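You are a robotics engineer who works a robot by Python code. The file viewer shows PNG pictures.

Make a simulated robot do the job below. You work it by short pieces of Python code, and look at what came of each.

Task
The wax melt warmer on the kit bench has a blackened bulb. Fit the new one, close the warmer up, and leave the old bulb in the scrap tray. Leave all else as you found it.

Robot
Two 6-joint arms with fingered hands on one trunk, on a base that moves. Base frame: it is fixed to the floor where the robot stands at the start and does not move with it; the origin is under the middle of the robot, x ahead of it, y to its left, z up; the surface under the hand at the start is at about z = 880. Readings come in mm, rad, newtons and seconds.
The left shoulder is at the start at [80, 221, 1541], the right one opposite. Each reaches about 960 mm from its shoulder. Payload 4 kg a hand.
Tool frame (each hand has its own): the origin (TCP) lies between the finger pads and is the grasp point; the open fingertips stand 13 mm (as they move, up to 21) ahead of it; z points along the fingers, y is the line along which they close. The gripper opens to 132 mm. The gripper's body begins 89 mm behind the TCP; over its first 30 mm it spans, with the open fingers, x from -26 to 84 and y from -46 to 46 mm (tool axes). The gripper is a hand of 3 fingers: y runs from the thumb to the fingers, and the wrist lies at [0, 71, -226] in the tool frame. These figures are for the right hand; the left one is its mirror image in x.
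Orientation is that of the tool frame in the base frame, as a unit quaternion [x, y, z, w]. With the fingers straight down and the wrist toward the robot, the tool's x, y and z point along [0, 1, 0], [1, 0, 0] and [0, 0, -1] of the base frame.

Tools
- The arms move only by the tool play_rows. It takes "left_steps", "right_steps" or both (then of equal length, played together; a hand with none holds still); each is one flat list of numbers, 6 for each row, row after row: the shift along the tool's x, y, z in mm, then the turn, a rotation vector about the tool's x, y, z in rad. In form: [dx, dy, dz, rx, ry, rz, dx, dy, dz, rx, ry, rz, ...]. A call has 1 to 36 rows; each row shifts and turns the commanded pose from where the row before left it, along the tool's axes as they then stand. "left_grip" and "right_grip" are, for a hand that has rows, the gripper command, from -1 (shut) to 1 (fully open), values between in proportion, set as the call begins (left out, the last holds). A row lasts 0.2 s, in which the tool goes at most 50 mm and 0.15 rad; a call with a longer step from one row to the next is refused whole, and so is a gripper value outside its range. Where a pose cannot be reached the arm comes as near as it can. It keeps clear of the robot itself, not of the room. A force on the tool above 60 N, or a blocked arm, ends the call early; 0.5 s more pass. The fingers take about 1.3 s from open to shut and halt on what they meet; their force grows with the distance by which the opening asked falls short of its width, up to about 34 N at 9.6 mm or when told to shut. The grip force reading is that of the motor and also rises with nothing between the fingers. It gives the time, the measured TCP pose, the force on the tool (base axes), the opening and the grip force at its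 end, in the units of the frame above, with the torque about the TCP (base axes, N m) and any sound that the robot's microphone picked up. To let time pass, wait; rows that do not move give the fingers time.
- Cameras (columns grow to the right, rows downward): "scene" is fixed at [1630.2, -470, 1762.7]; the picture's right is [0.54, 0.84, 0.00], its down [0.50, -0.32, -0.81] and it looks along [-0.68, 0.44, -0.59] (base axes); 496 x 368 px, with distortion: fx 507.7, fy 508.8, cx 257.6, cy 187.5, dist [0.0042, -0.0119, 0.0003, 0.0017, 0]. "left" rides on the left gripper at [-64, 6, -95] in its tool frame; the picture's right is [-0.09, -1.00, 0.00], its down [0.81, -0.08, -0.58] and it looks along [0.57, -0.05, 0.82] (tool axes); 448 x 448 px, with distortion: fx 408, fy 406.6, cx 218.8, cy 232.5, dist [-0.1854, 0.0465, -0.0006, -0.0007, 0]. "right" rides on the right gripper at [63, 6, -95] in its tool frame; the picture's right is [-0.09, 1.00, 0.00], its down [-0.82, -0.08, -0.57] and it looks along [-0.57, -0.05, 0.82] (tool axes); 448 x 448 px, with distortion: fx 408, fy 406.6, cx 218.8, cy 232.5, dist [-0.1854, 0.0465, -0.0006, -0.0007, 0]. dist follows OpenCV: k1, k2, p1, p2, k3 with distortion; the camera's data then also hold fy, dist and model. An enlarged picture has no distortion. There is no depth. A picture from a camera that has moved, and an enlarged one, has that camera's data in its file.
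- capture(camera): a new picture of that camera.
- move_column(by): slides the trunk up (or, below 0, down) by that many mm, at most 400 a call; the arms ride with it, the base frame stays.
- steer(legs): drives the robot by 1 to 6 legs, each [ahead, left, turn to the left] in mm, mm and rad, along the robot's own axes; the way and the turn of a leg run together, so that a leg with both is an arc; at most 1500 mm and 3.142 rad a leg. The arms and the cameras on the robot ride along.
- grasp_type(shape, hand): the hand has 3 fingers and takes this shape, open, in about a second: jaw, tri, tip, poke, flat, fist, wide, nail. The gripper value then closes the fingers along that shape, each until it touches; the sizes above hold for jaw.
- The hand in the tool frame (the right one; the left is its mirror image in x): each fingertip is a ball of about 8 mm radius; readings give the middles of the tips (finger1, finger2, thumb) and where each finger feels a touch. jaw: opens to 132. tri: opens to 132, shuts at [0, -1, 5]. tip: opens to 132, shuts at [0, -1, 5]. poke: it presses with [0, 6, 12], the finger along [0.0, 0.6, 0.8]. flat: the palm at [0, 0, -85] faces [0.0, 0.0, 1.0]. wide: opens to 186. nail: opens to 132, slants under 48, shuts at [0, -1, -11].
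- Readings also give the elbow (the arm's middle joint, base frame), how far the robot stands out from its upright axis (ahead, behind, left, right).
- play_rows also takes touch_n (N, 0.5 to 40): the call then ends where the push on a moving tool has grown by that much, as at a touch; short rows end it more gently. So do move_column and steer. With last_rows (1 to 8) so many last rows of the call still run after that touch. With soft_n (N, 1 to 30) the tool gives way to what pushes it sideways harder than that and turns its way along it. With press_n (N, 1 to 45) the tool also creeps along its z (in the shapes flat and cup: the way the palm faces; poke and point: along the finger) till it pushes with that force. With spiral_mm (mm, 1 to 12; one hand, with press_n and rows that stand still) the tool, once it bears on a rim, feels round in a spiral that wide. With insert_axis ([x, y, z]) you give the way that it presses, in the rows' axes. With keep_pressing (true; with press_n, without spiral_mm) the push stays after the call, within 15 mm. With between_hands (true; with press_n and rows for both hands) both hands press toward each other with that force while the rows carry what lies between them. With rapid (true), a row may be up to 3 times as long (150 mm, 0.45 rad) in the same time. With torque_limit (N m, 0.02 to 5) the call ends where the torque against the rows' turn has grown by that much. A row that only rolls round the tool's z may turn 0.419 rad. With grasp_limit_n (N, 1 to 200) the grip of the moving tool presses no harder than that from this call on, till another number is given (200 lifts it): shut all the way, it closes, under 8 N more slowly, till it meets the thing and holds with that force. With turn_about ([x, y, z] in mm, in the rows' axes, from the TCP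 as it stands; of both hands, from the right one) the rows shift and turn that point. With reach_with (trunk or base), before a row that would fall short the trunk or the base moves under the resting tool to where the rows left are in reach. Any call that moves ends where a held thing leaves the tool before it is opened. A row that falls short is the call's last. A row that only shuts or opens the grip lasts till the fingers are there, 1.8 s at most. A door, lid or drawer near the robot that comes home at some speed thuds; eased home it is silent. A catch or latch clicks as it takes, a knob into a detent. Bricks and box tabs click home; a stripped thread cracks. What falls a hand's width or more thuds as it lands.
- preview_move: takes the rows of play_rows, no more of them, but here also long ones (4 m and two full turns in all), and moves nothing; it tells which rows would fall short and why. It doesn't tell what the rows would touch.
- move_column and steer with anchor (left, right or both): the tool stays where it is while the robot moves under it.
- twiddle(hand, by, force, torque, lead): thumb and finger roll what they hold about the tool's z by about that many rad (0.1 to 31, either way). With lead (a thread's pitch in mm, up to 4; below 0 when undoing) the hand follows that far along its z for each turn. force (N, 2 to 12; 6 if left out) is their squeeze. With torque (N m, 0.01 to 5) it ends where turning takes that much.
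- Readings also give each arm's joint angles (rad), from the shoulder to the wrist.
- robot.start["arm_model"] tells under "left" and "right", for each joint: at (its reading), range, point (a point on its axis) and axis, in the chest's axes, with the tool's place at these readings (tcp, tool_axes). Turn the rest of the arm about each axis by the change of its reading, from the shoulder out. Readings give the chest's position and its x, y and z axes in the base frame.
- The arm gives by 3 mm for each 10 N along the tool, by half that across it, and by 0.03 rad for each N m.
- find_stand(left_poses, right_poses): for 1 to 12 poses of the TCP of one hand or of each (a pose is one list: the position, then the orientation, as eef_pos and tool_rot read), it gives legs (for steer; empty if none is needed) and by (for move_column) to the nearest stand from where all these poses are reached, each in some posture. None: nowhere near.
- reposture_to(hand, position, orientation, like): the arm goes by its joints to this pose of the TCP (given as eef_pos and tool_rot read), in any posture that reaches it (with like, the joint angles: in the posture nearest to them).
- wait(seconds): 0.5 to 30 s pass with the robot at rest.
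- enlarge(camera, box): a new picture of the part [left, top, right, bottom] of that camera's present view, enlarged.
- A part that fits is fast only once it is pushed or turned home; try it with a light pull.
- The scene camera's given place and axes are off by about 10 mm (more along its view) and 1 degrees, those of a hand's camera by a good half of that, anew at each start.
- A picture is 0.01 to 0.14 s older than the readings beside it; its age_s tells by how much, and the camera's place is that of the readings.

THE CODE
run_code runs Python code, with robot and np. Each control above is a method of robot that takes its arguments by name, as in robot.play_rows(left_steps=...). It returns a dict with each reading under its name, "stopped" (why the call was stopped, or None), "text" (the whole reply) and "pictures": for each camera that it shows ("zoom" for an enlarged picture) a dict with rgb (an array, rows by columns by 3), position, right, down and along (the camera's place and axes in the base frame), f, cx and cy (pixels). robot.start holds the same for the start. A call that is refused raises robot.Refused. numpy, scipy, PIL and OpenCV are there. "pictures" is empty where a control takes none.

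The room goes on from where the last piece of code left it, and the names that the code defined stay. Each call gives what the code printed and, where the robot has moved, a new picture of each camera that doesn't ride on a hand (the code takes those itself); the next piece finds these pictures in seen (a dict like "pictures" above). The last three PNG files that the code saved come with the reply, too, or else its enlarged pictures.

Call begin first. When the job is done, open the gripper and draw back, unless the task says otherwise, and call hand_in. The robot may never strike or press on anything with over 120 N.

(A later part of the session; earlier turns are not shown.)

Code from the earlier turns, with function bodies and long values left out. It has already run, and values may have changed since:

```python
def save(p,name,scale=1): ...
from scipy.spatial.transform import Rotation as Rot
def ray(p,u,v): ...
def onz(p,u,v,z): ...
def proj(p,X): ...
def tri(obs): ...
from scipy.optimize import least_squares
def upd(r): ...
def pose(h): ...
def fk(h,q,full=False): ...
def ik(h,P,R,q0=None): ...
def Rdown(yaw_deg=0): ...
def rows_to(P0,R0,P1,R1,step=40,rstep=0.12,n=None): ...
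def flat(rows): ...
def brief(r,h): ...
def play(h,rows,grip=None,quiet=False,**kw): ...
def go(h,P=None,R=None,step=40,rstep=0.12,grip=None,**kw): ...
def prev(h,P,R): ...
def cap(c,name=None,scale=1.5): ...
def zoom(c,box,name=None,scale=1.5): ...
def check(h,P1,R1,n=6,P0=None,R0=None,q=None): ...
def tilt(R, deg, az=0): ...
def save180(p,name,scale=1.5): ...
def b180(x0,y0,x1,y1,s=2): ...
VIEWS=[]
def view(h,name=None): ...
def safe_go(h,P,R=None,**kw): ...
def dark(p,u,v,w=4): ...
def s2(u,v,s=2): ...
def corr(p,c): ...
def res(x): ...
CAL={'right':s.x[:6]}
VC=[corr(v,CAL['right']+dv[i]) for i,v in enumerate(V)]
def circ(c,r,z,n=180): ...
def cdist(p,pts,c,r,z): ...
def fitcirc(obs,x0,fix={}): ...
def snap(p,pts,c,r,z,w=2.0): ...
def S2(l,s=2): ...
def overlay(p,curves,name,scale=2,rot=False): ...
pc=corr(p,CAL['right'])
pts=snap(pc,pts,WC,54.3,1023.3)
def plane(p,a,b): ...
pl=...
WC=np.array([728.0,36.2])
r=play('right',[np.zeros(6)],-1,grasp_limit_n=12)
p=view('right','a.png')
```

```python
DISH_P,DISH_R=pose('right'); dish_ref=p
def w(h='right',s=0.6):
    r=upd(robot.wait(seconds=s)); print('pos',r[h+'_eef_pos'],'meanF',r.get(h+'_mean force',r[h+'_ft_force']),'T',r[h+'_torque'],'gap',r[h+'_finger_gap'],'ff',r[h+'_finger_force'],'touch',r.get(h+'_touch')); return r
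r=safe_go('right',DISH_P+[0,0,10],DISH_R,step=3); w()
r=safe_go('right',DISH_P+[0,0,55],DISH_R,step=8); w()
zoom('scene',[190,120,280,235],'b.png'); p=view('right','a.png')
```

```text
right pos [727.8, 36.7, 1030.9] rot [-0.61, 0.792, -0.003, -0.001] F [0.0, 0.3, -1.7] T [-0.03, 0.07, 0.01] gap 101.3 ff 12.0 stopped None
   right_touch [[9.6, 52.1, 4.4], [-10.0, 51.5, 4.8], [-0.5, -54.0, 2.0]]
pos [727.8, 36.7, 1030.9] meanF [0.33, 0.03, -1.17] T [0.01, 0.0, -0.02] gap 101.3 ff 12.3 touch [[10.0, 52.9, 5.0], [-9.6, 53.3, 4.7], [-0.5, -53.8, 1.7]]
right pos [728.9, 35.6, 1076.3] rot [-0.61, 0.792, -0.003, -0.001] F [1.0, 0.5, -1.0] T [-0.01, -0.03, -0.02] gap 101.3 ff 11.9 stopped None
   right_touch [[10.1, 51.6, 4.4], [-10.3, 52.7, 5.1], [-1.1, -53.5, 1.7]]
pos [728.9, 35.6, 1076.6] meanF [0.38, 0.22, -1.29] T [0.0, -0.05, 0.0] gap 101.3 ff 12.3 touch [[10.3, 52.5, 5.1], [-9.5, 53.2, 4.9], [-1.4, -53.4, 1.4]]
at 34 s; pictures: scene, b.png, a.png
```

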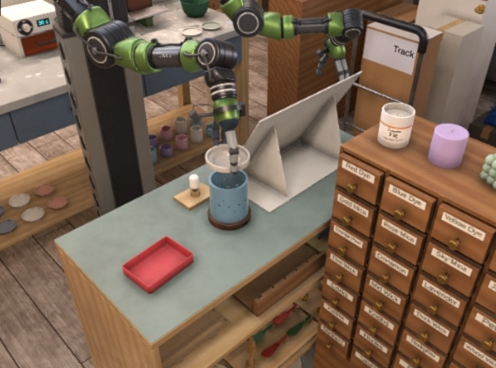

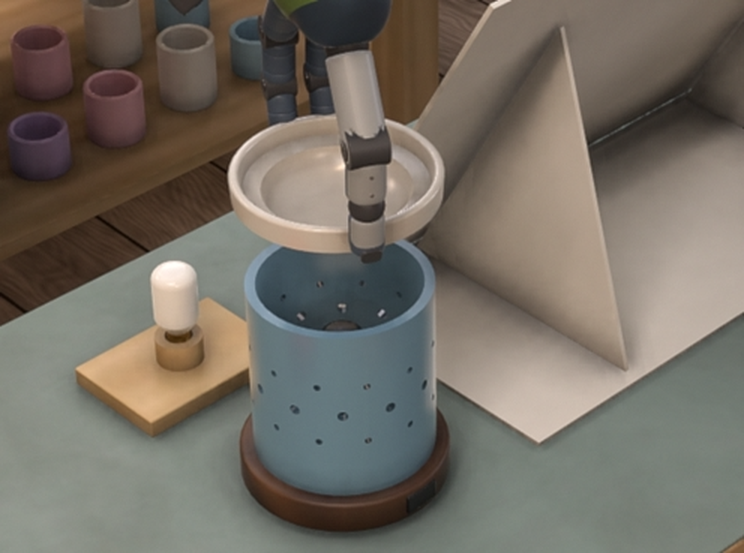

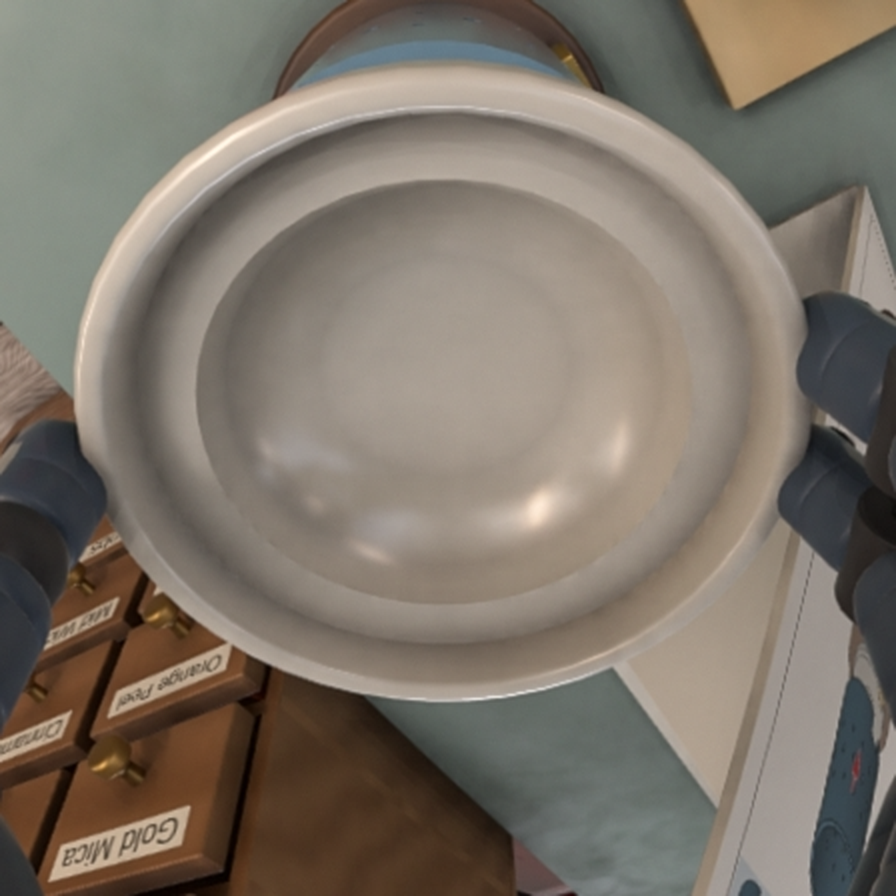

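```python
safe_go('right',(690,-120,1070),Rdown(158),step=25)
safe_go('right',(650,-275,1000),Rdown(150),step=25)
safe_go('right',(650,-275,940),Rdown(150),step=20)
p=view('right','a.png')
r=safe_go('right',(650,-275,895),Rdown(150),step=2,touch_n=2.0); w()
zoom('scene',[50,180,200,300],'b.png')
```

```text
right pos [687.2, -118.5, 1070.5] rot [-0.562, 0.827, -0.001, 0.004] F [-0.1, 1.0, -0.7] T [0.01, 0.01, 0.03] gap 101.3 ff 12.3 stopped None
   right_touch [[9.9, 52.2, 5.2], [-9.8, 52.6, 5.2], [-1.2, -53.9, 2.0]]
right pos [651.4, -277.3, 1002.6] rot [-0.498, 0.867, 0.001, -0.003] F [-0.4, -0.4, -1.8] T [0.01, -0.02, 0.05] gap 101.0 ff 12.2 stopped None
   right_touch [[9.7, 52.0, 4.7], [-10.3, 53.4, 5.4], [-1.5, -54.4, 0.8]]
right pos [648.9, -273.1, 938.4] rot [-0.499, 0.867, 0.0, 0.002] F [-0.2, -0.5, -0.6] T [-0.01, -0.01, -0.02] gap 100.4 ff 12.2 stopped None
   right_touch [[10.2, 51.9, 5.1], [-9.8, 53.6, 5.7], [-2.2, -53.9, 2.2]]
right pos [648.3, -274.3, 911.7] rot [-0.498, 0.867, 0.001, 0.0] F [0.2, 0.4, 0.1] T [-0.01, 0.03, -0.03] gap 100.1 ff 12.0 stopped stopped in row 16 (right hand): the force on the tool changed by as much as was asked; the commanded pose now lies on the row's line, as far along as the tool got
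   right_touch [[9.8, 51.9, 4.1], [-10.1, 53.0, 4.3], [-2.4, -54.0, 1.8]]
pos [648.8, -274.2, 911.8] meanF [-0.18, 0.19, -0.6] T [0.01, 0.01, 0.0] gap 100.2 ff 12.6 touch [[10.3, 51.7, 5.2], [-9.5, 52.6, 4.7], [-2.7, -54.4, 0.7]]
at 44 s; pictures: scene, a.png, b.png
```

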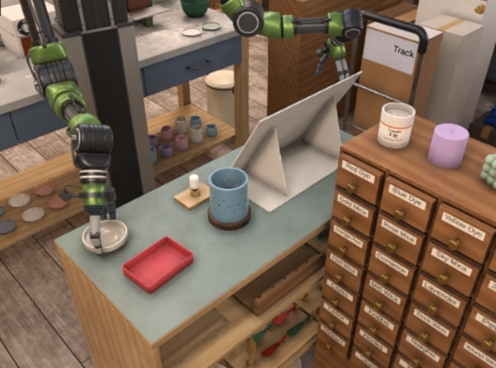

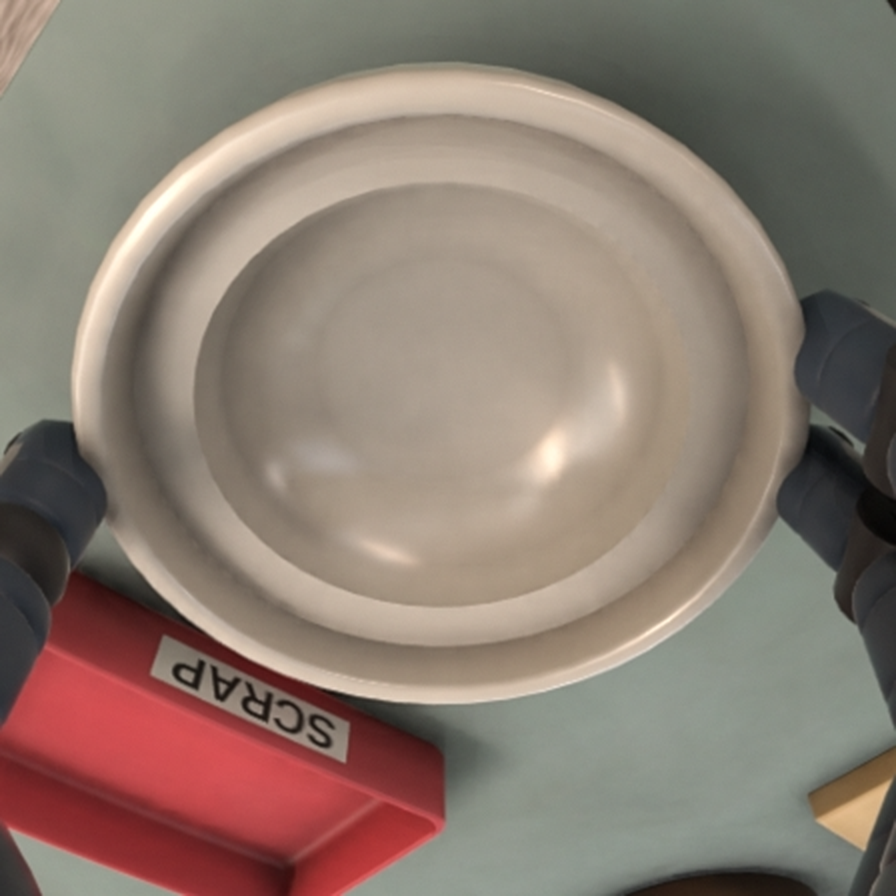

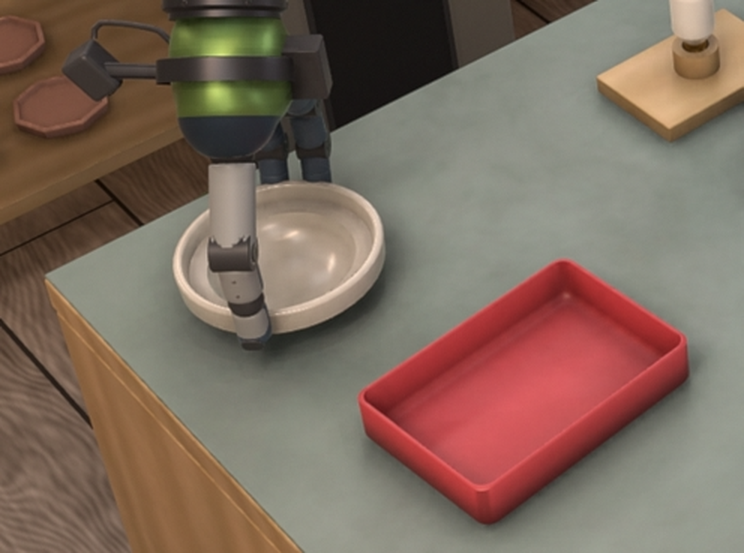

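```python
play('right',[[0,0,0.8,0,0,0],np.zeros(6),np.zeros(6)]); w()
DISH_PARK=pose('right')
play('right',[np.zeros(6)],1); w()
safe_go('right',DISH_PARK[0]+[0,0,60],step=15); dishpark_v=view('right','a.png')
safe_go('right',(690,-90,1075),Rdown(160),step=30); v7=view('right','b.png')
safe_go('right',(727,30,1075),Rdown(165),step=30); v8=view('right','c.png')
```

```text
right pos [648.3, -274.2, 911.7] rot [-0.498, 0.867, 0.0, 0.001] F [1.2, 0.4, 1.5] T [0.03, 0.05, -0.01] gap 100.1 ff 12.0 stopped None
   right_touch [[10.1, 50.9, 3.9], [-9.9, 51.6, 5.9], [-2.5, -55.1, 1.2]]
pos [648.1, -274.3, 911.6] meanF [0.9, 0.04, 0.97] T [-0.03, 0.01, -0.02] gap 99.8 ff 12.3 touch [[10.9, 52.2, 4.5], [-9.8, 52.2, 5.3], [-2.8, -55.4, 1.8]]
right pos [647.8, -274.3, 911.2] rot [-0.498, 0.867, 0.0, 0.001] F [0.4, -0.1, -0.2] T [-0.03, 0.02, -0.04] gap 131.5 ff 0.2 stopped None
pos [647.9, -274.3, 911.3] meanF [0.18, -0.05, 0.11] T [0.03, 0.03, 0.02] gap 131.5 ff 0.0 touch None
right pos [649.5, -274.8, 972.0] rot [-0.498, 0.867, 0.0, 0.001] F [0.0, 0.6, -0.3] T [-0.02, 0.0, 0.01] gap 131.5 ff 0.1 stopped None
right pos [689.4, -89.2, 1074.9] rot [-0.574, 0.819, -0.001, -0.003] F [0.5, 0.6, 0.3] T [0.0, 0.0, 0.0] gap 131.5 ff 0.1 stopped None
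right pos [728.0, 29.7, 1077.0] rot [-0.608, 0.794, 0.003, 0.001] F [0.1, 0.4, -0.5] T [0.03, 0.03, 0.01] gap 131.5 ff 0.1 stopped None
at 52 s; pictures: scene, a.png, b.png, c.png
```

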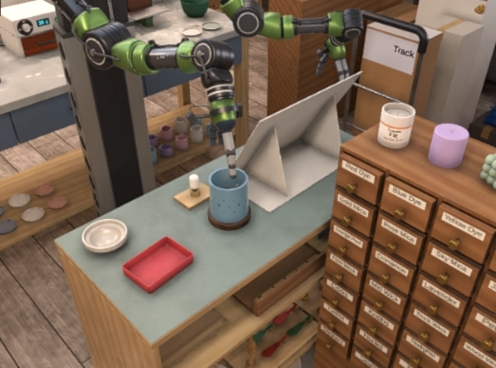

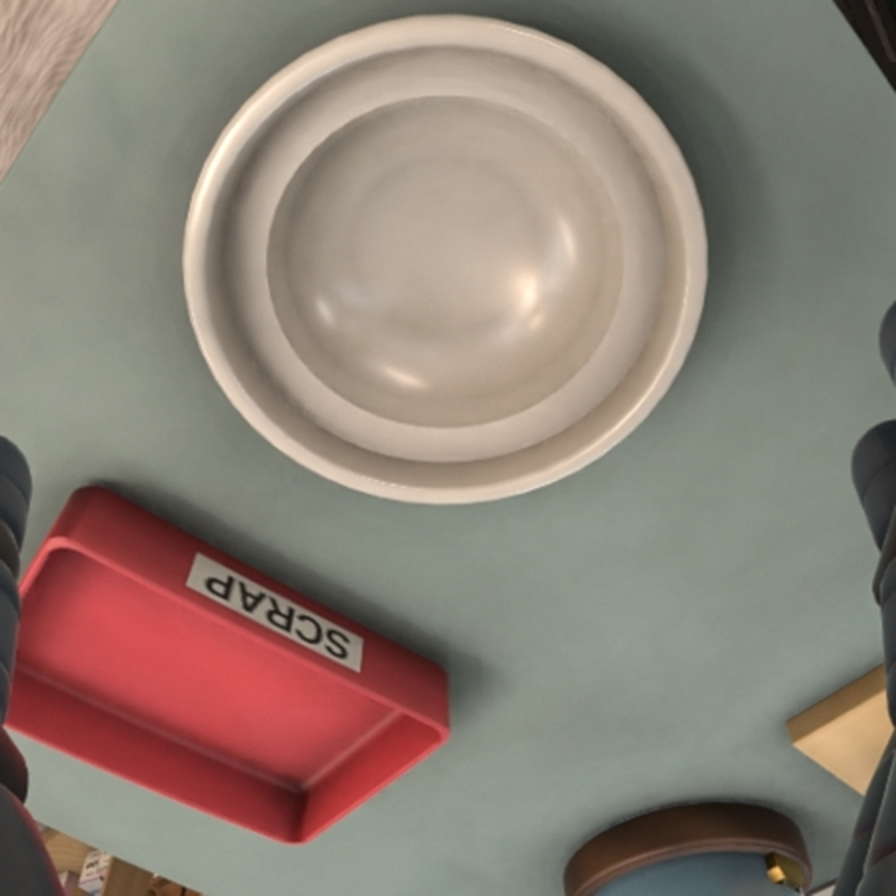

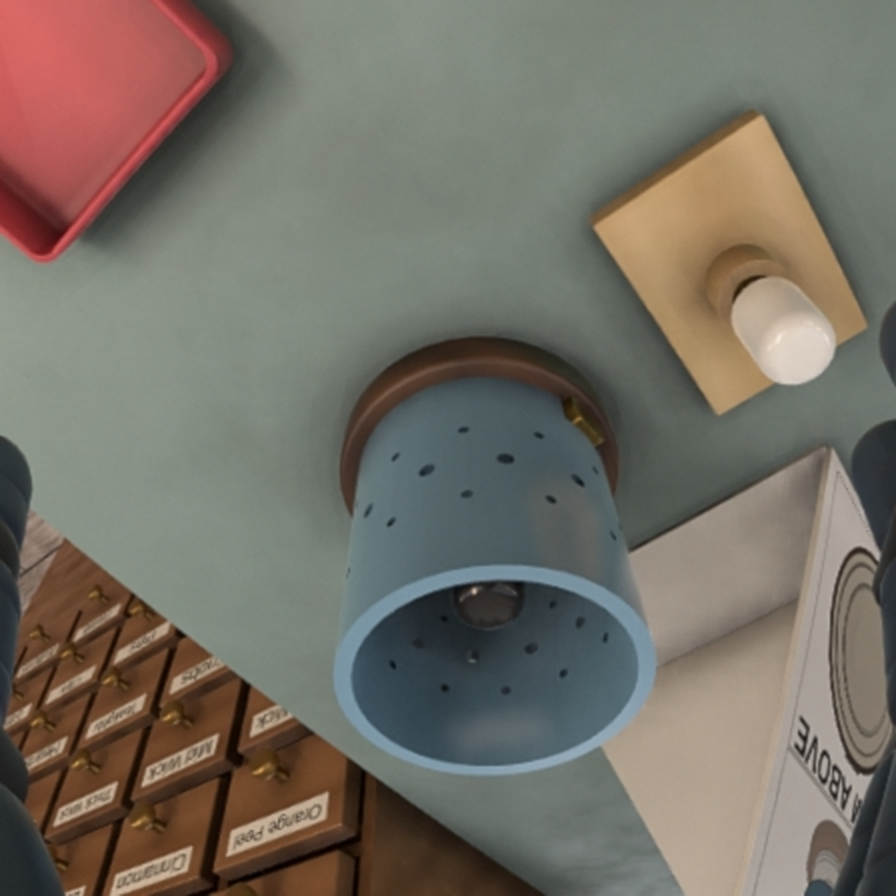

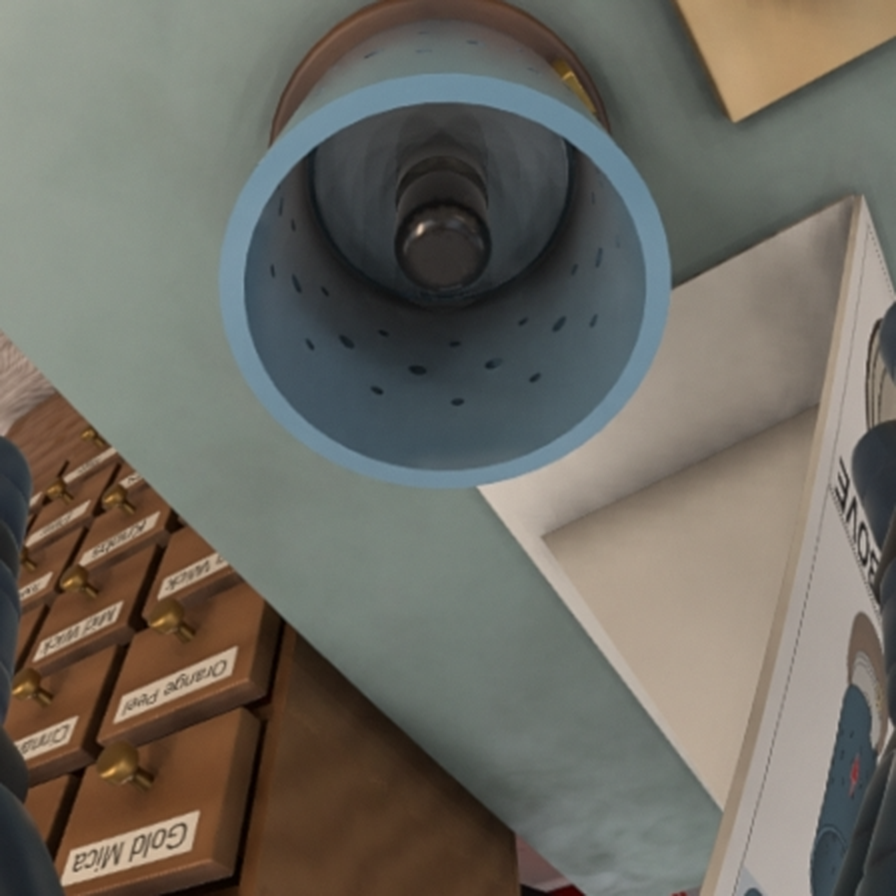

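```python
def C(p): return corr(p,CAL[p.get('h','right')])
def fit2(obs,x0,fix={}):
    x,e=fitcirc(obs,x0,fix); obs=[(p,snap(p,pts,x[:2],x[2],x[3])) for p,pts in obs]; return fitcirc(obs,x,fix)
print(fit2([(C(v7),S2([(334,675),(380,745),(490,775),(600,745),(656,670),(490,565),(400,587),(590,588)])),(C(v8),S2([(219,280),(280,420),(440,488),(600,425),(670,280),(600,135),(440,73),(290,130)]))],[728,36,50,1009]))
print(fit2([(C(v7),S2([(351,675),(390,738),(490,765),(595,735),(639,670),(490,582)])),(C(v8),S2([(245,280),(300,410),(440,470),(585,410),(645,280),(440,102)]))],[728,36,45,1009]))
safe_go('right',(*WC,1040),Rdown(165),step=15)
r=safe_go('right',(*WC,995),Rdown(165),step=10,touch_n=4)
assert not r['stopped']
shade_open=view('right')
r=play('right',[np.zeros(6)],-1,grasp_limit_n=15); w()
SH_P,SH_R=pose('right'); shade_ref=view('right','a.png'); zoom('scene',[190,120,280,235],'b.png')
```

```text
(array([ 728.948,   34.838,   49.494, 1010.993]), np.float64(0.6519853417967267))
(array([ 728.913,   34.597,   43.922, 1011.122]), np.float64(0.6145022613670561))
right pos [728.4, 35.7, 1039.2] rot [-0.612, 0.791, 0.001, 0.0] F [0.7, -0.8, 0.1] T [0.01, -0.05, -0.04] gap 131.5 ff 0.1 stopped None
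right pos [728.8, 36.2, 995.3] rot [-0.608, 0.794, 0.0, -0.001] F [0.2, 0.8, 0.3] T [0.03, 0.0, 0.0] gap 131.5 ff 0.1 stopped None
right pos [728.8, 36.1, 995.0] rot [-0.608, 0.794, 0.0, -0.001] F [0.0, -0.1, -0.3] T [0.03, 0.02, 0.03] gap 92.4 ff 14.8 stopped None
   right_touch [[10.9, 48.2, 5.3], [-11.8, 48.5, 5.8], [-0.6, -48.7, 4.4]]
pos [728.8, 36.1, 994.8] meanF [0.76, -0.27, 0.17] T [0.0, 0.04, 0.04] gap 91.6 ff 14.5 touch [[11.7, 47.9, 4.5], [-12.2, 48.2, 5.0], [0.2, -48.6, 3.5]]
at 59 s; pictures: scene, a.png, b.png
```

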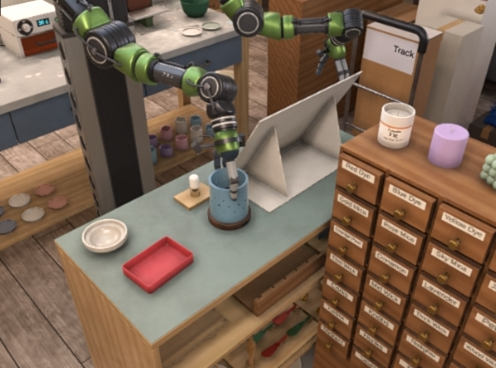

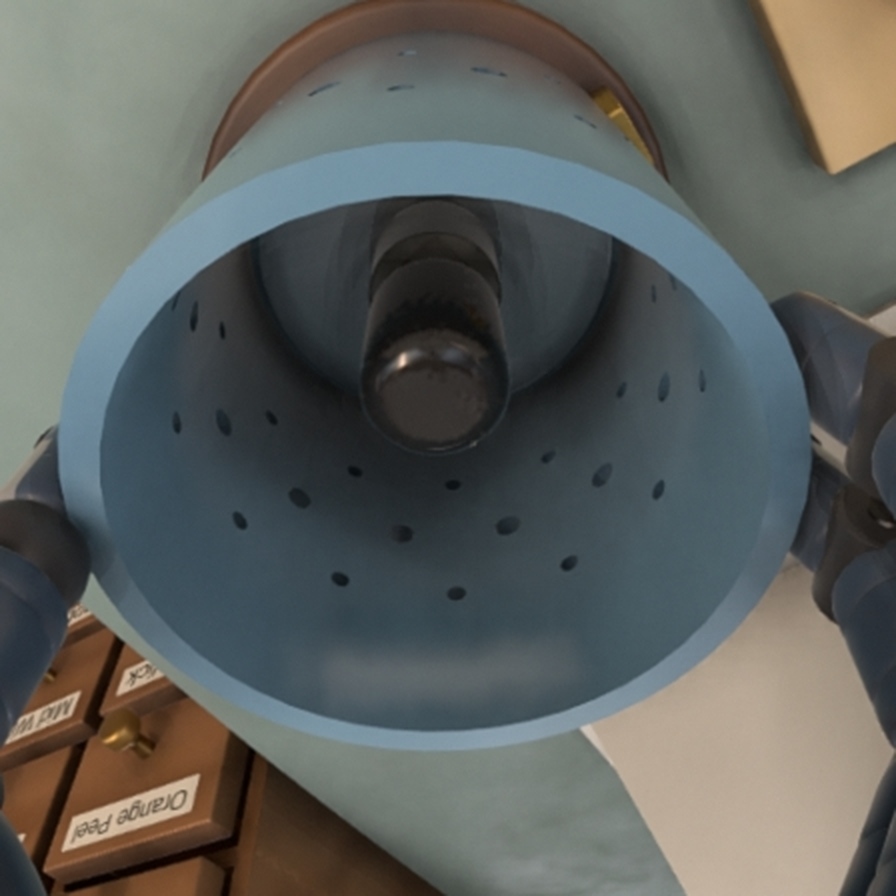

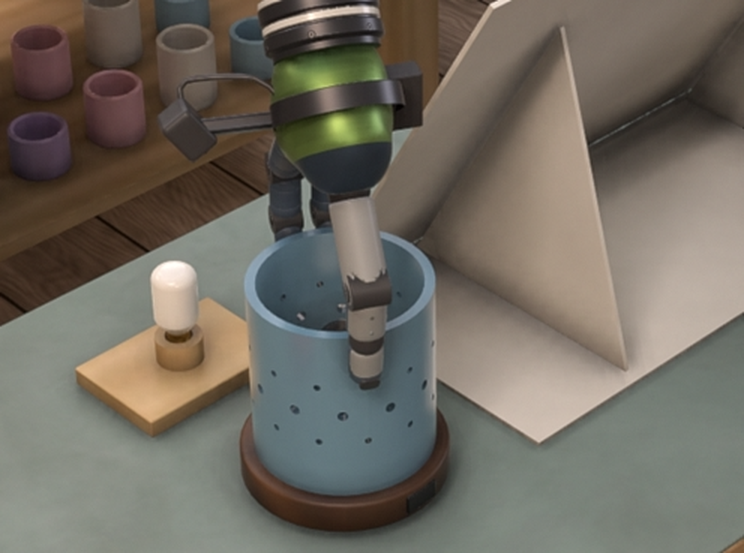

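```python
r=safe_go('right',SH_P+[0,0,15],SH_R,step=2,touch_n=8); w()
view('right','a.png'); zoom('scene',[190,120,280,235],'b.png')
```

```text
right pos [728.0, 35.2, 1008.3] rot [-0.608, 0.794, 0.0, -0.001] F [0.8, 0.1, -3.9] T [-0.02, -0.07, 0.05] gap 89.0 ff 15.1 stopped None
   right_touch [[8.9, 43.9, 5.3], [-10.8, 47.7, 4.3], [-0.7, -47.6, 3.3]]
pos [727.9, 35.3, 1008.3] meanF [0.32, -0.37, -3.41] T [-0.03, -0.04, 0.02] gap 89.0 ff 15.0 touch [[10.3, 43.6, 4.8], [-11.8, 48.1, 5.1], [-1.6, -47.8, 4.6]]
at 62 s; pictures: scene, a.png, b.png
```

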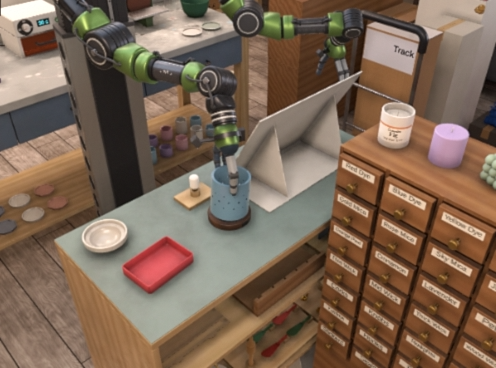

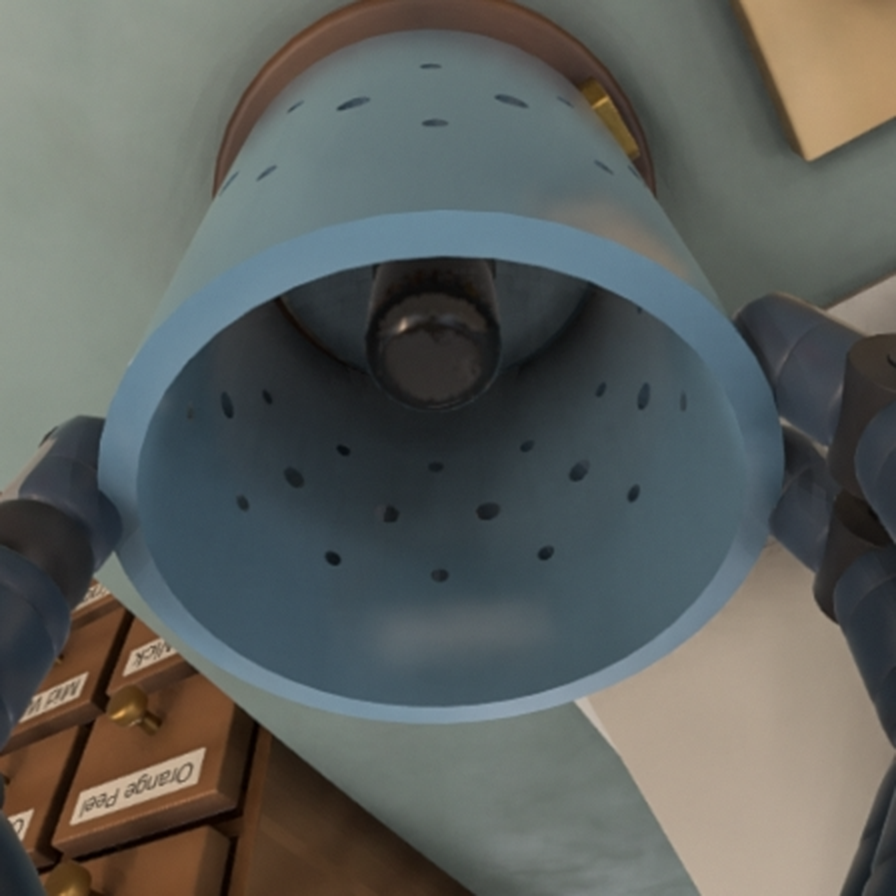

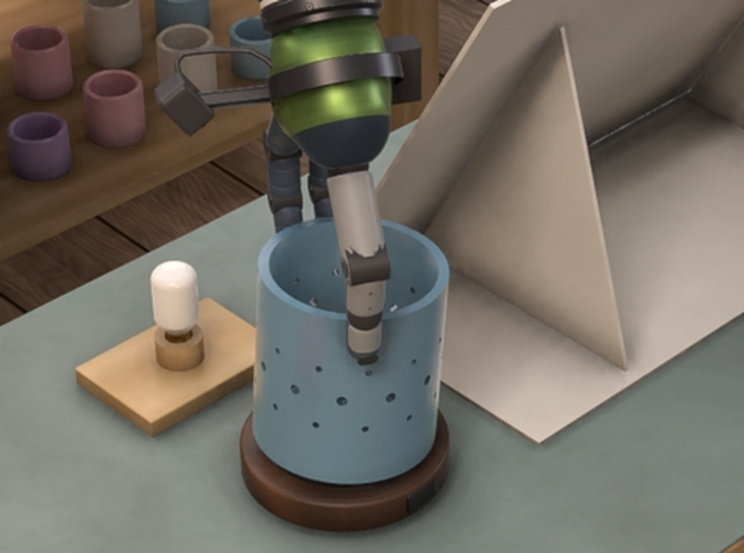

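```python
a=VIEWS[-1]
r=w(s=2); print(r['right_fingertips'])
b=view('right','a.png')
print(np.abs(a['rgb'].astype(float)-b['rgb']).mean())
zoom('scene',[190,120,280,235],'b.png')
```

```text
pos [727.8, 35.2, 1008.3] meanF [0.94, 0.31, -2.79] T [-0.02, -0.03, 0.05] gap 89.0 ff 14.7 touch [[8.5, 43.5, 4.5], [-10.7, 47.3, 4.9], [-0.3, -48.2, 4.2]]
[[12.3, 49.5, 4.3], [-11.7, 52.8, 5.3], [-0.5, -54.2, 3.9]]
3.067045665922619
at 64 s; pictures: scene, a.png, b.png
```

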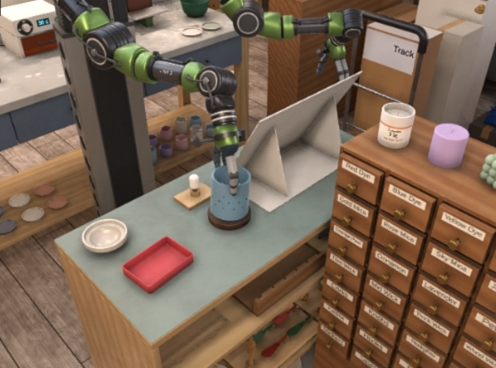

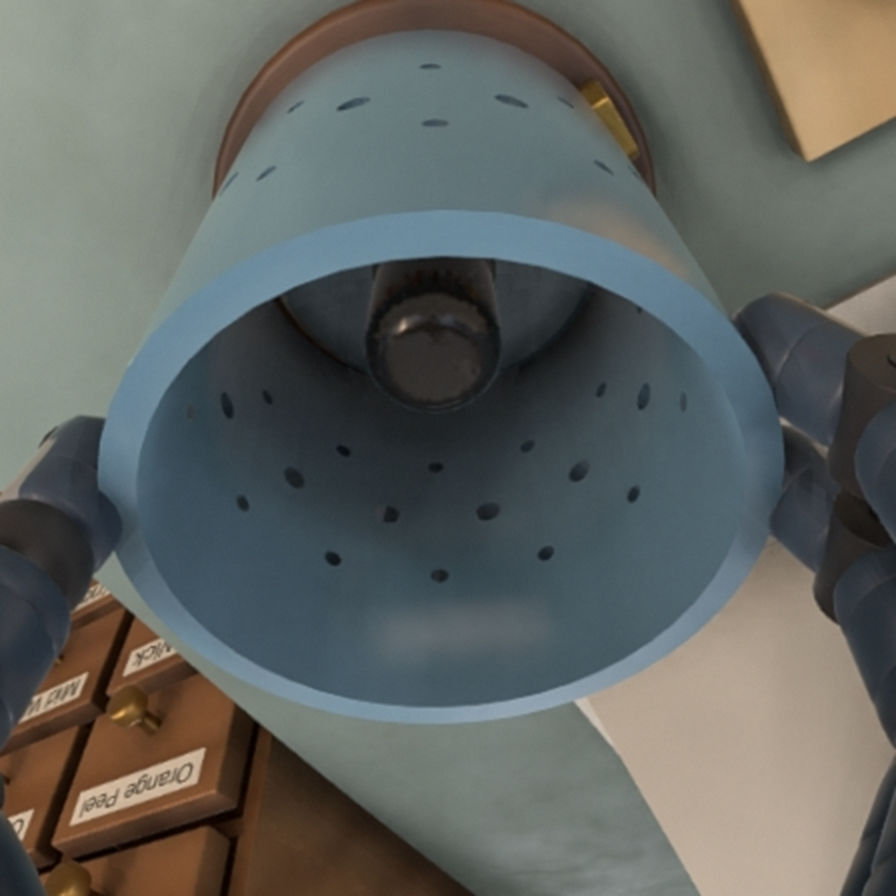

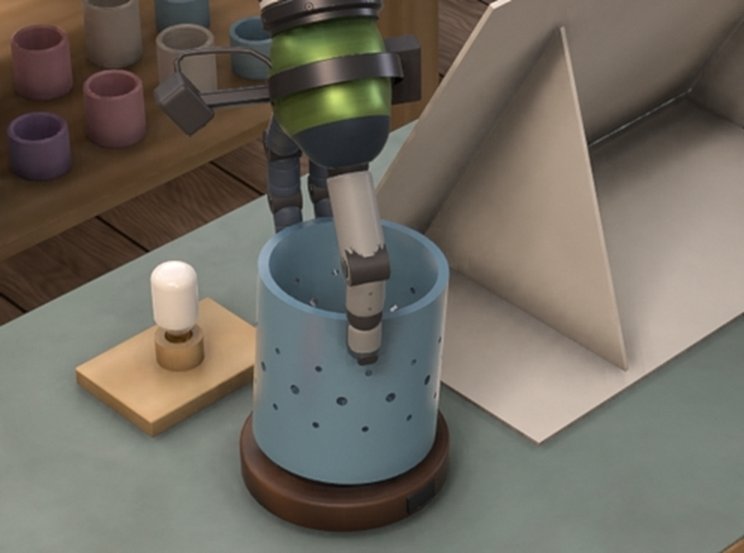

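```python
r=safe_go('right',SH_P+[0,-1,2],SH_R,step=1,touch_n=4); w()
view('right','a.png'); zoom('scene',[190,120,280,235],'b.png')
```

```text
right pos [727.8, 36.6, 1008.2] rot [-0.609, 0.793, 0.0, -0.001] F [0.5, 0.5, 0.2] T [-0.03, 0.0, 0.11] gap 88.9 ff 15.1 stopped stopped in row 6 (right hand): the force on the tool changed by as much as was asked; the commanded pose now lies on the row's line, as far along as the tool got
   right_touch [[9.0, 44.8, 5.1], [-11.0, 48.4, 5.5], [0.1, -47.6, 3.9]]
pos [727.6, 36.3, 1008.4] meanF [1.18, 0.13, -1.1] T [0.02, -0.01, 0.12] gap 88.9 ff 14.9 touch [[9.3, 44.0, 4.9], [-11.5, 48.4, 5.3], [0.1, -47.5, 4.2]]
at 66 s; pictures: scene, a.png, b.png
```

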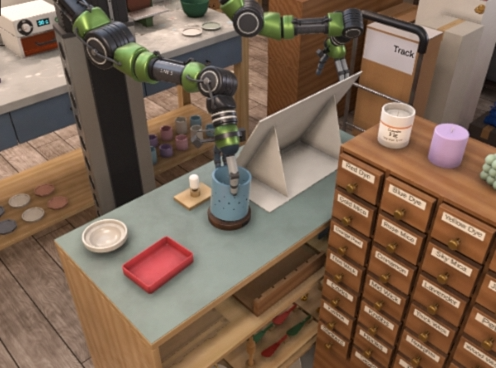

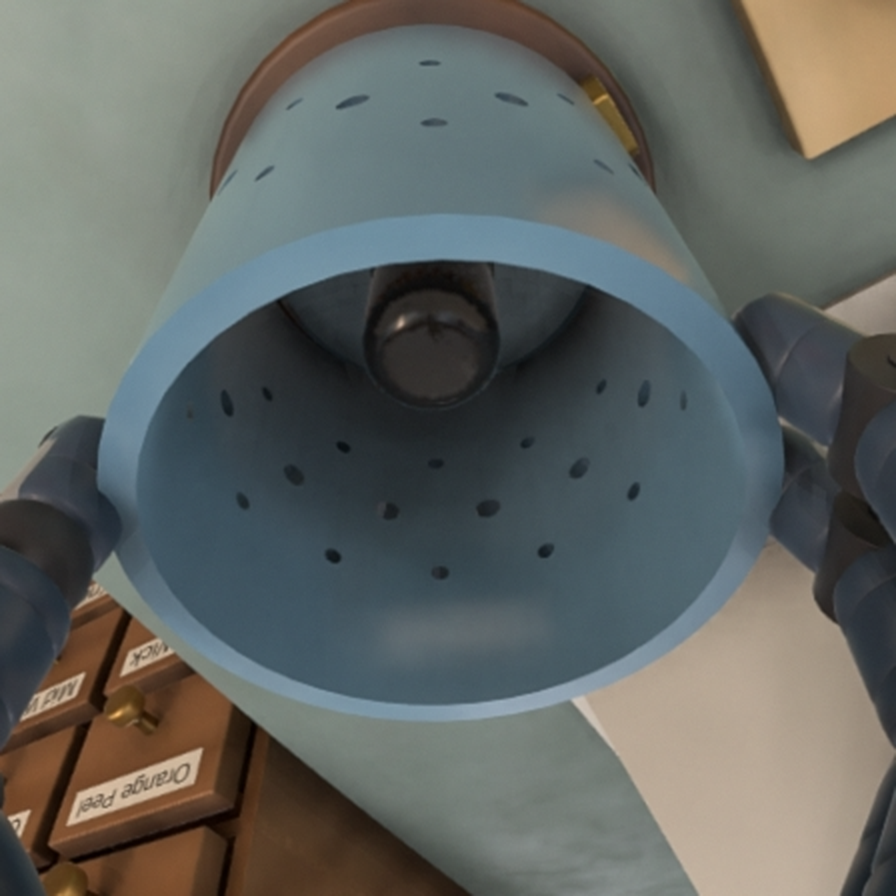

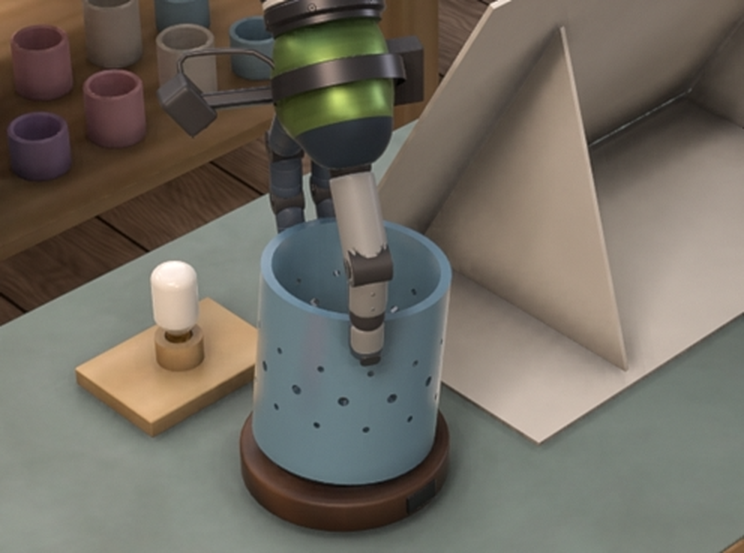

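```python
ZH={'u':976.3,'L':958.7,'l':940.3}; ZT=1010.5
def hole3(t,a,r): return np.array([r*np.cos(np.radians(a)),r*np.sin(np.radians(a)),ZH[t]-ZT])
def fitshade(p,inner,outer,rim_o,rim_i,x0,name=None,yaw0=0):
    # pose: centre of top rim, rotvec
    hs=[(hole3(t,a,44.0),dark(p,*s2(u,v),w=6)) for t,a,u,v in inner]+[(hole3(t,a,49.6),s2(u,v)) for t,a,u,v in outer]
    def T(x,X): return Rot.from_rotvec(x[3:6]).apply(X)+x[:3]
    def edge(x,r,pts):
        q=proj(p,T(x,circ((0,0),r,0,360))); out=[]
        for uv in pts:
            a=q[:-1];b=q[1:];t=np.clip(((uv-a)*(b-a)).sum(1)/((b-a)**2).sum(1),0,1); cl=a+t[:,None]*(b-a); d=np.linalg.norm(cl-uv,axis=1); i=d.argmin()
            out.append(d[i]*np.sign((cl[i]-q.mean(0))@(uv-cl[i])))
        return out
    ro=np.array(S2(rim_o)); ri=np.array(S2(rim_i))
    def f(x): return np.r_[np.ravel([proj(p,T(x,X))[0]-uv for X,uv in hs]),edge(x,49.6,ro),edge(x,44.0,ri)]
    s=least_squares(f,np.array(x0,float),x_scale=[1,1,1,.01,.01,.01],loss='soft_l1')
    x=s.x; Rr=Rot.from_rotvec(x[3:6])
    print('top',x[:3],'rot deg',np.degrees(x[3:]),'bottom',T(x,[0,0,-107]),'rms',np.sqrt(np.mean(s.fun**2)))
    if name: overlay(p,[T(x,circ((0,0),49.6,0)),T(x,circ((0,0),44,0)),T(x,circ((0,0),49.6,-107)),T(x,np.array([h[0] for h in hs]))],name)
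    return x
xr=fitshade(C(shade_ref),[('u',15,240,521),('u',45,340,579),('u',75,457,593),('u',105,569,563),('u',135,658,489),('L',30,299,497),('L',60,401,533),('L',90,508,525),('L',120,602,474),('l',45,354,471),('l',75,452,485),('l',105,548,457),('l',15,271,417)],[('u',255,400,88)][:0],
 [(440,141),(250,176),(620,177),(59,440),(810,440),(440,751),(250,710),(650,690)],[(440,195),(100,460),(440,731),(250,243),(620,243)],[728,36,1010,0,0,0],'a.png')
cur=VIEWS[-1]
xc=fitshade(C(cur),[('u',15,242,501),('u',45,333,557),('u',75,440,573),('u',105,545,551),('u',135,633,491),('L',30,293,475),('L',60,387,511),('L',90,487,508),('L',120,579,467),('l',45,343,447),('l',75,436,464),('l',105,527,443),('l',15,267,394)],[],
 [(440,214),(97,470),(783,450),(440,721),(250,683),(650,665)],[(440,260),(137,480),(440,705),(280,299),(590,289)],[728,36,1010,0,0,0],'b.png')
for i,uv in ((5,[(492,369),(541,375)]),):
    for q in uv: 
        P=onz(VC[i],*s2(*q),912); print(P,np.degrees(np.arctan2(P[1]-36.2,P[0]-728.7))%360,np.hypot(P[1]-36.2,P[0]-728.7))
```

```text
top [ 728.752   35.781 1008.476] rot deg [ 0.791 -0.275 -0.56 ] bottom [729.272  37.256 901.488] rms 1.0652047073641435
top [ 729.251   44.468 1015.766] rot deg [-4.82  -0.112 -5.001] bottom [729.067  35.48  909.145] rms 0.7266840441330116
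[687.846  18.332 912.   ] 203.62203740156417 44.590779958742466
[680.4    35.353 912.   ] 181.00452110969312 48.30765349366505
at 66 s; pictures: a.png, b.png
```

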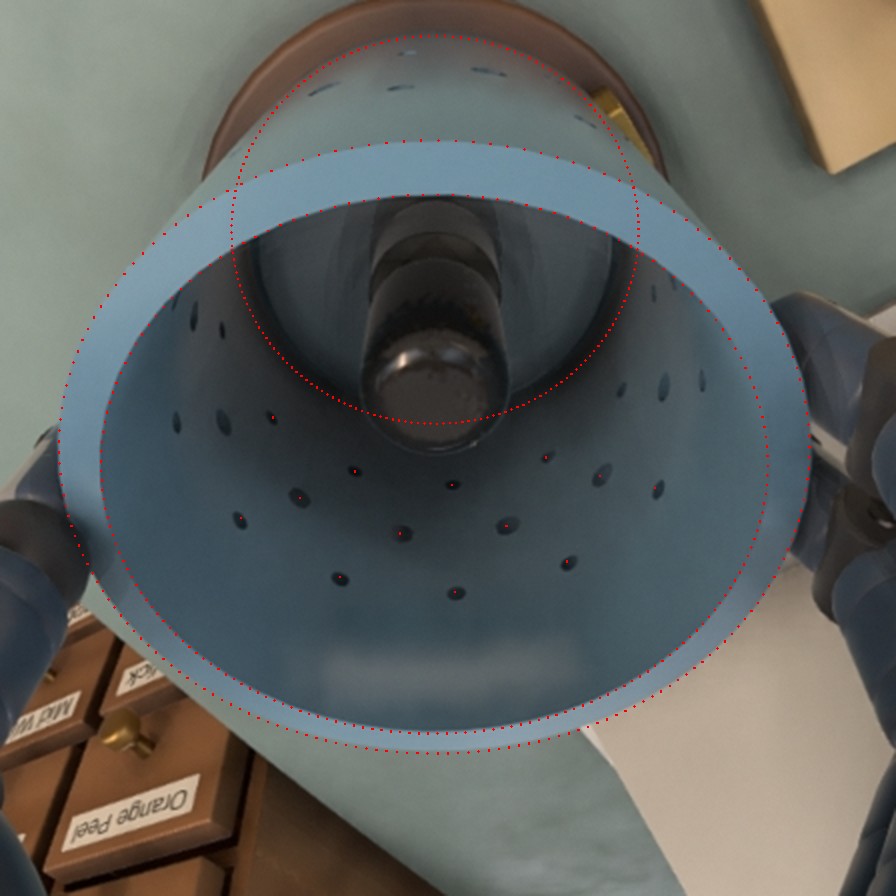

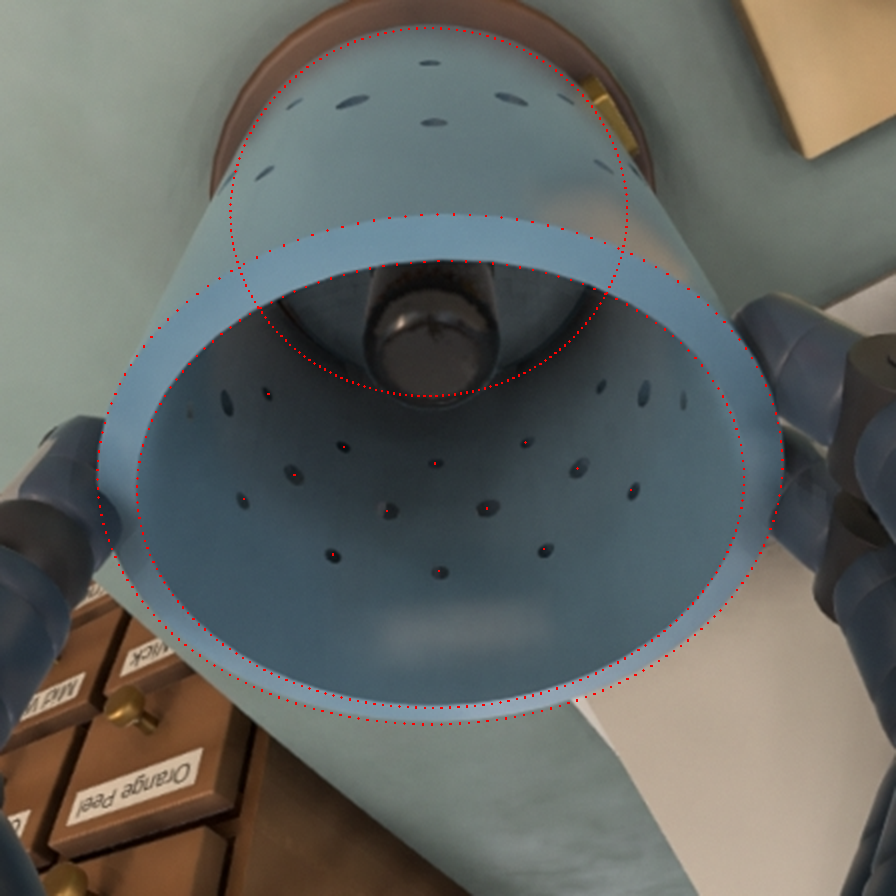

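```python
def retarget(xc,xt,dz=0,frac=1):
    P,R=pose('right'); Rc=Rot.from_rotvec(xc[3:]); Rt=Rot.from_rotvec(xt[3:])
    D=Rt*Rc.inv(); return D.apply(P-xc[:3])+xt[:3]+[0,0,dz], D*R
P1,R1_=retarget(xc,xr,8.0); print(P1)
P0,R0=pose('right')
r=play('right',rows_to(P0,R0,P1,R1_,n=10),touch_n=6); w()
view('right','a.png'); zoom('scene',[190,120,280,235],'b.png')
```

```text
[ 727.741   28.268 1008.337]
right pos [728.5, 27.0, 1008.6] rot [-0.636, 0.77, 0.034, 0.03] F [0.4, 0.4, -3.6] T [-0.03, -0.04, 0.0] gap 88.9 ff 14.7 stopped None
   right_touch [[8.4, 44.2, 4.1], [-11.3, 48.1, 4.8], [-0.6, -48.3, 3.9]]
pos [728.7, 26.8, 1008.4] meanF [0.01, -0.1, -3.43] T [-0.06, 0.02, 0.01] gap 88.9 ff 14.9 touch [[8.6, 44.5, 5.5], [-11.3, 47.9, 4.5], [-0.5, -47.4, 3.8]]
at 69 s; pictures: scene, a.png, b.png
```

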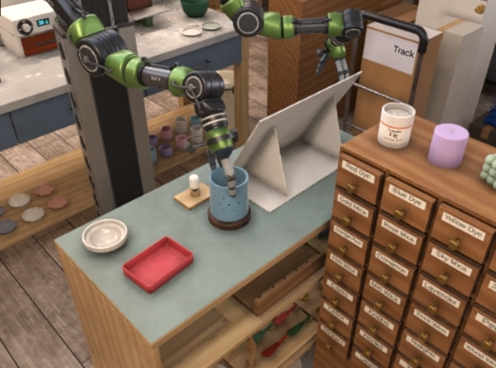

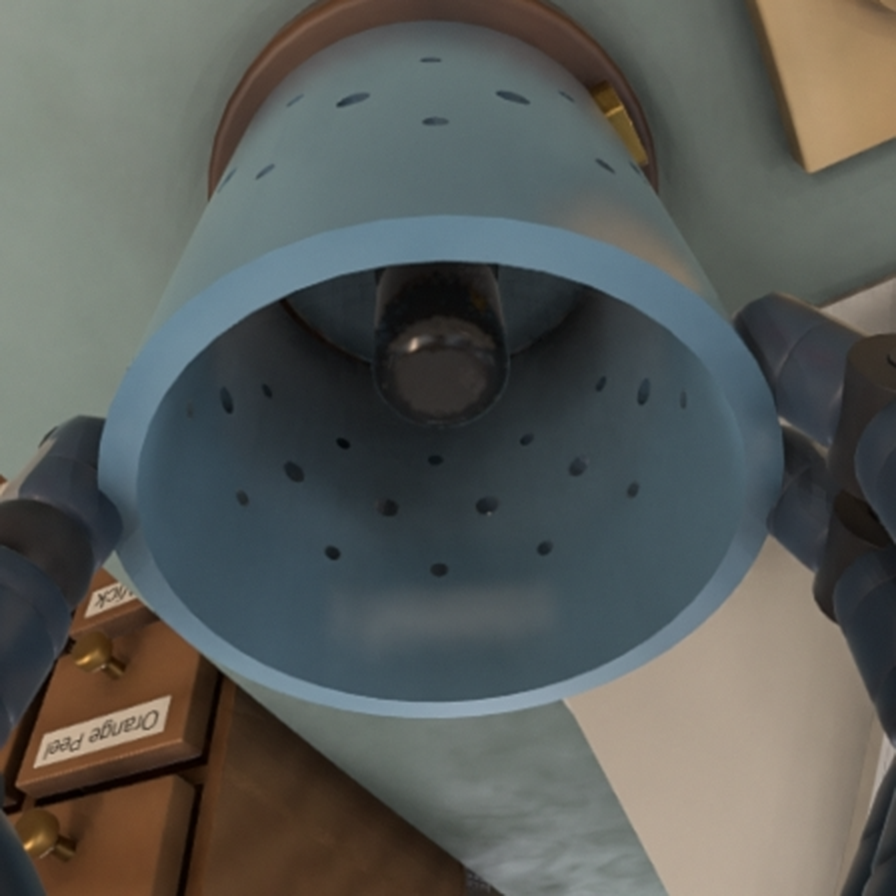

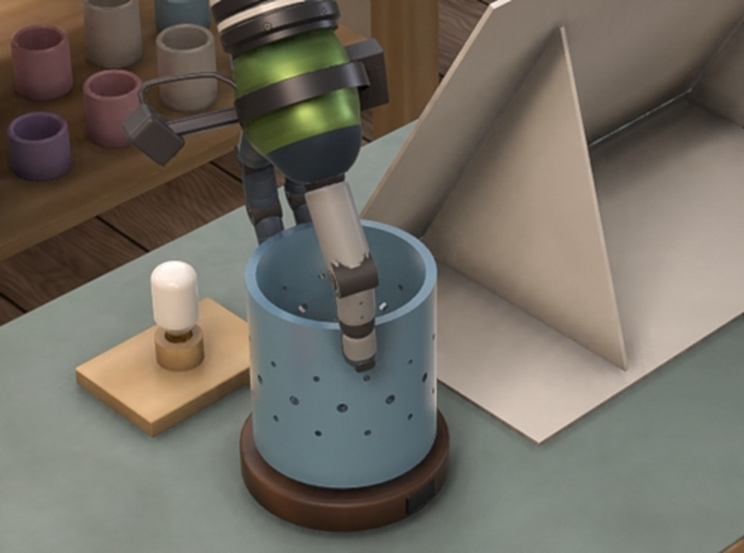

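```python
P0,R0=pose('right')
r=play('right',rows_to(P0,R0,P0+[0,0,-12],R0,n=12),touch_n=5); w()
view('right','a.png'); zoom('scene',[190,120,280,235],'b.png')
```

```text
right pos [728.3, 27.5, 1001.3] rot [-0.635, 0.771, 0.036, 0.032] F [0.2, -2.5, -0.7] T [-0.02, 0.08, 0.02] gap 88.8 ff 15.4 stopped stopped in row 11 (right hand): the force on the tool changed by as much as was asked; the commanded pose now lies on the row's line, as far along as the tool got
   right_touch [[9.0, 44.1, 4.4], [-10.9, 47.6, 5.3], [-0.9, -47.7, 3.0]]
pos [728.2, 27.6, 1001.5] meanF [0.4, -1.06, -1.37] T [-0.01, 0.05, 0.04] gap 88.8 ff 15.5 touch [[9.7, 44.9, 5.2], [-10.7, 48.0, 4.8], [-1.7, -47.5, 3.9]]
at 72 s; pictures: scene, a.png, b.png
```

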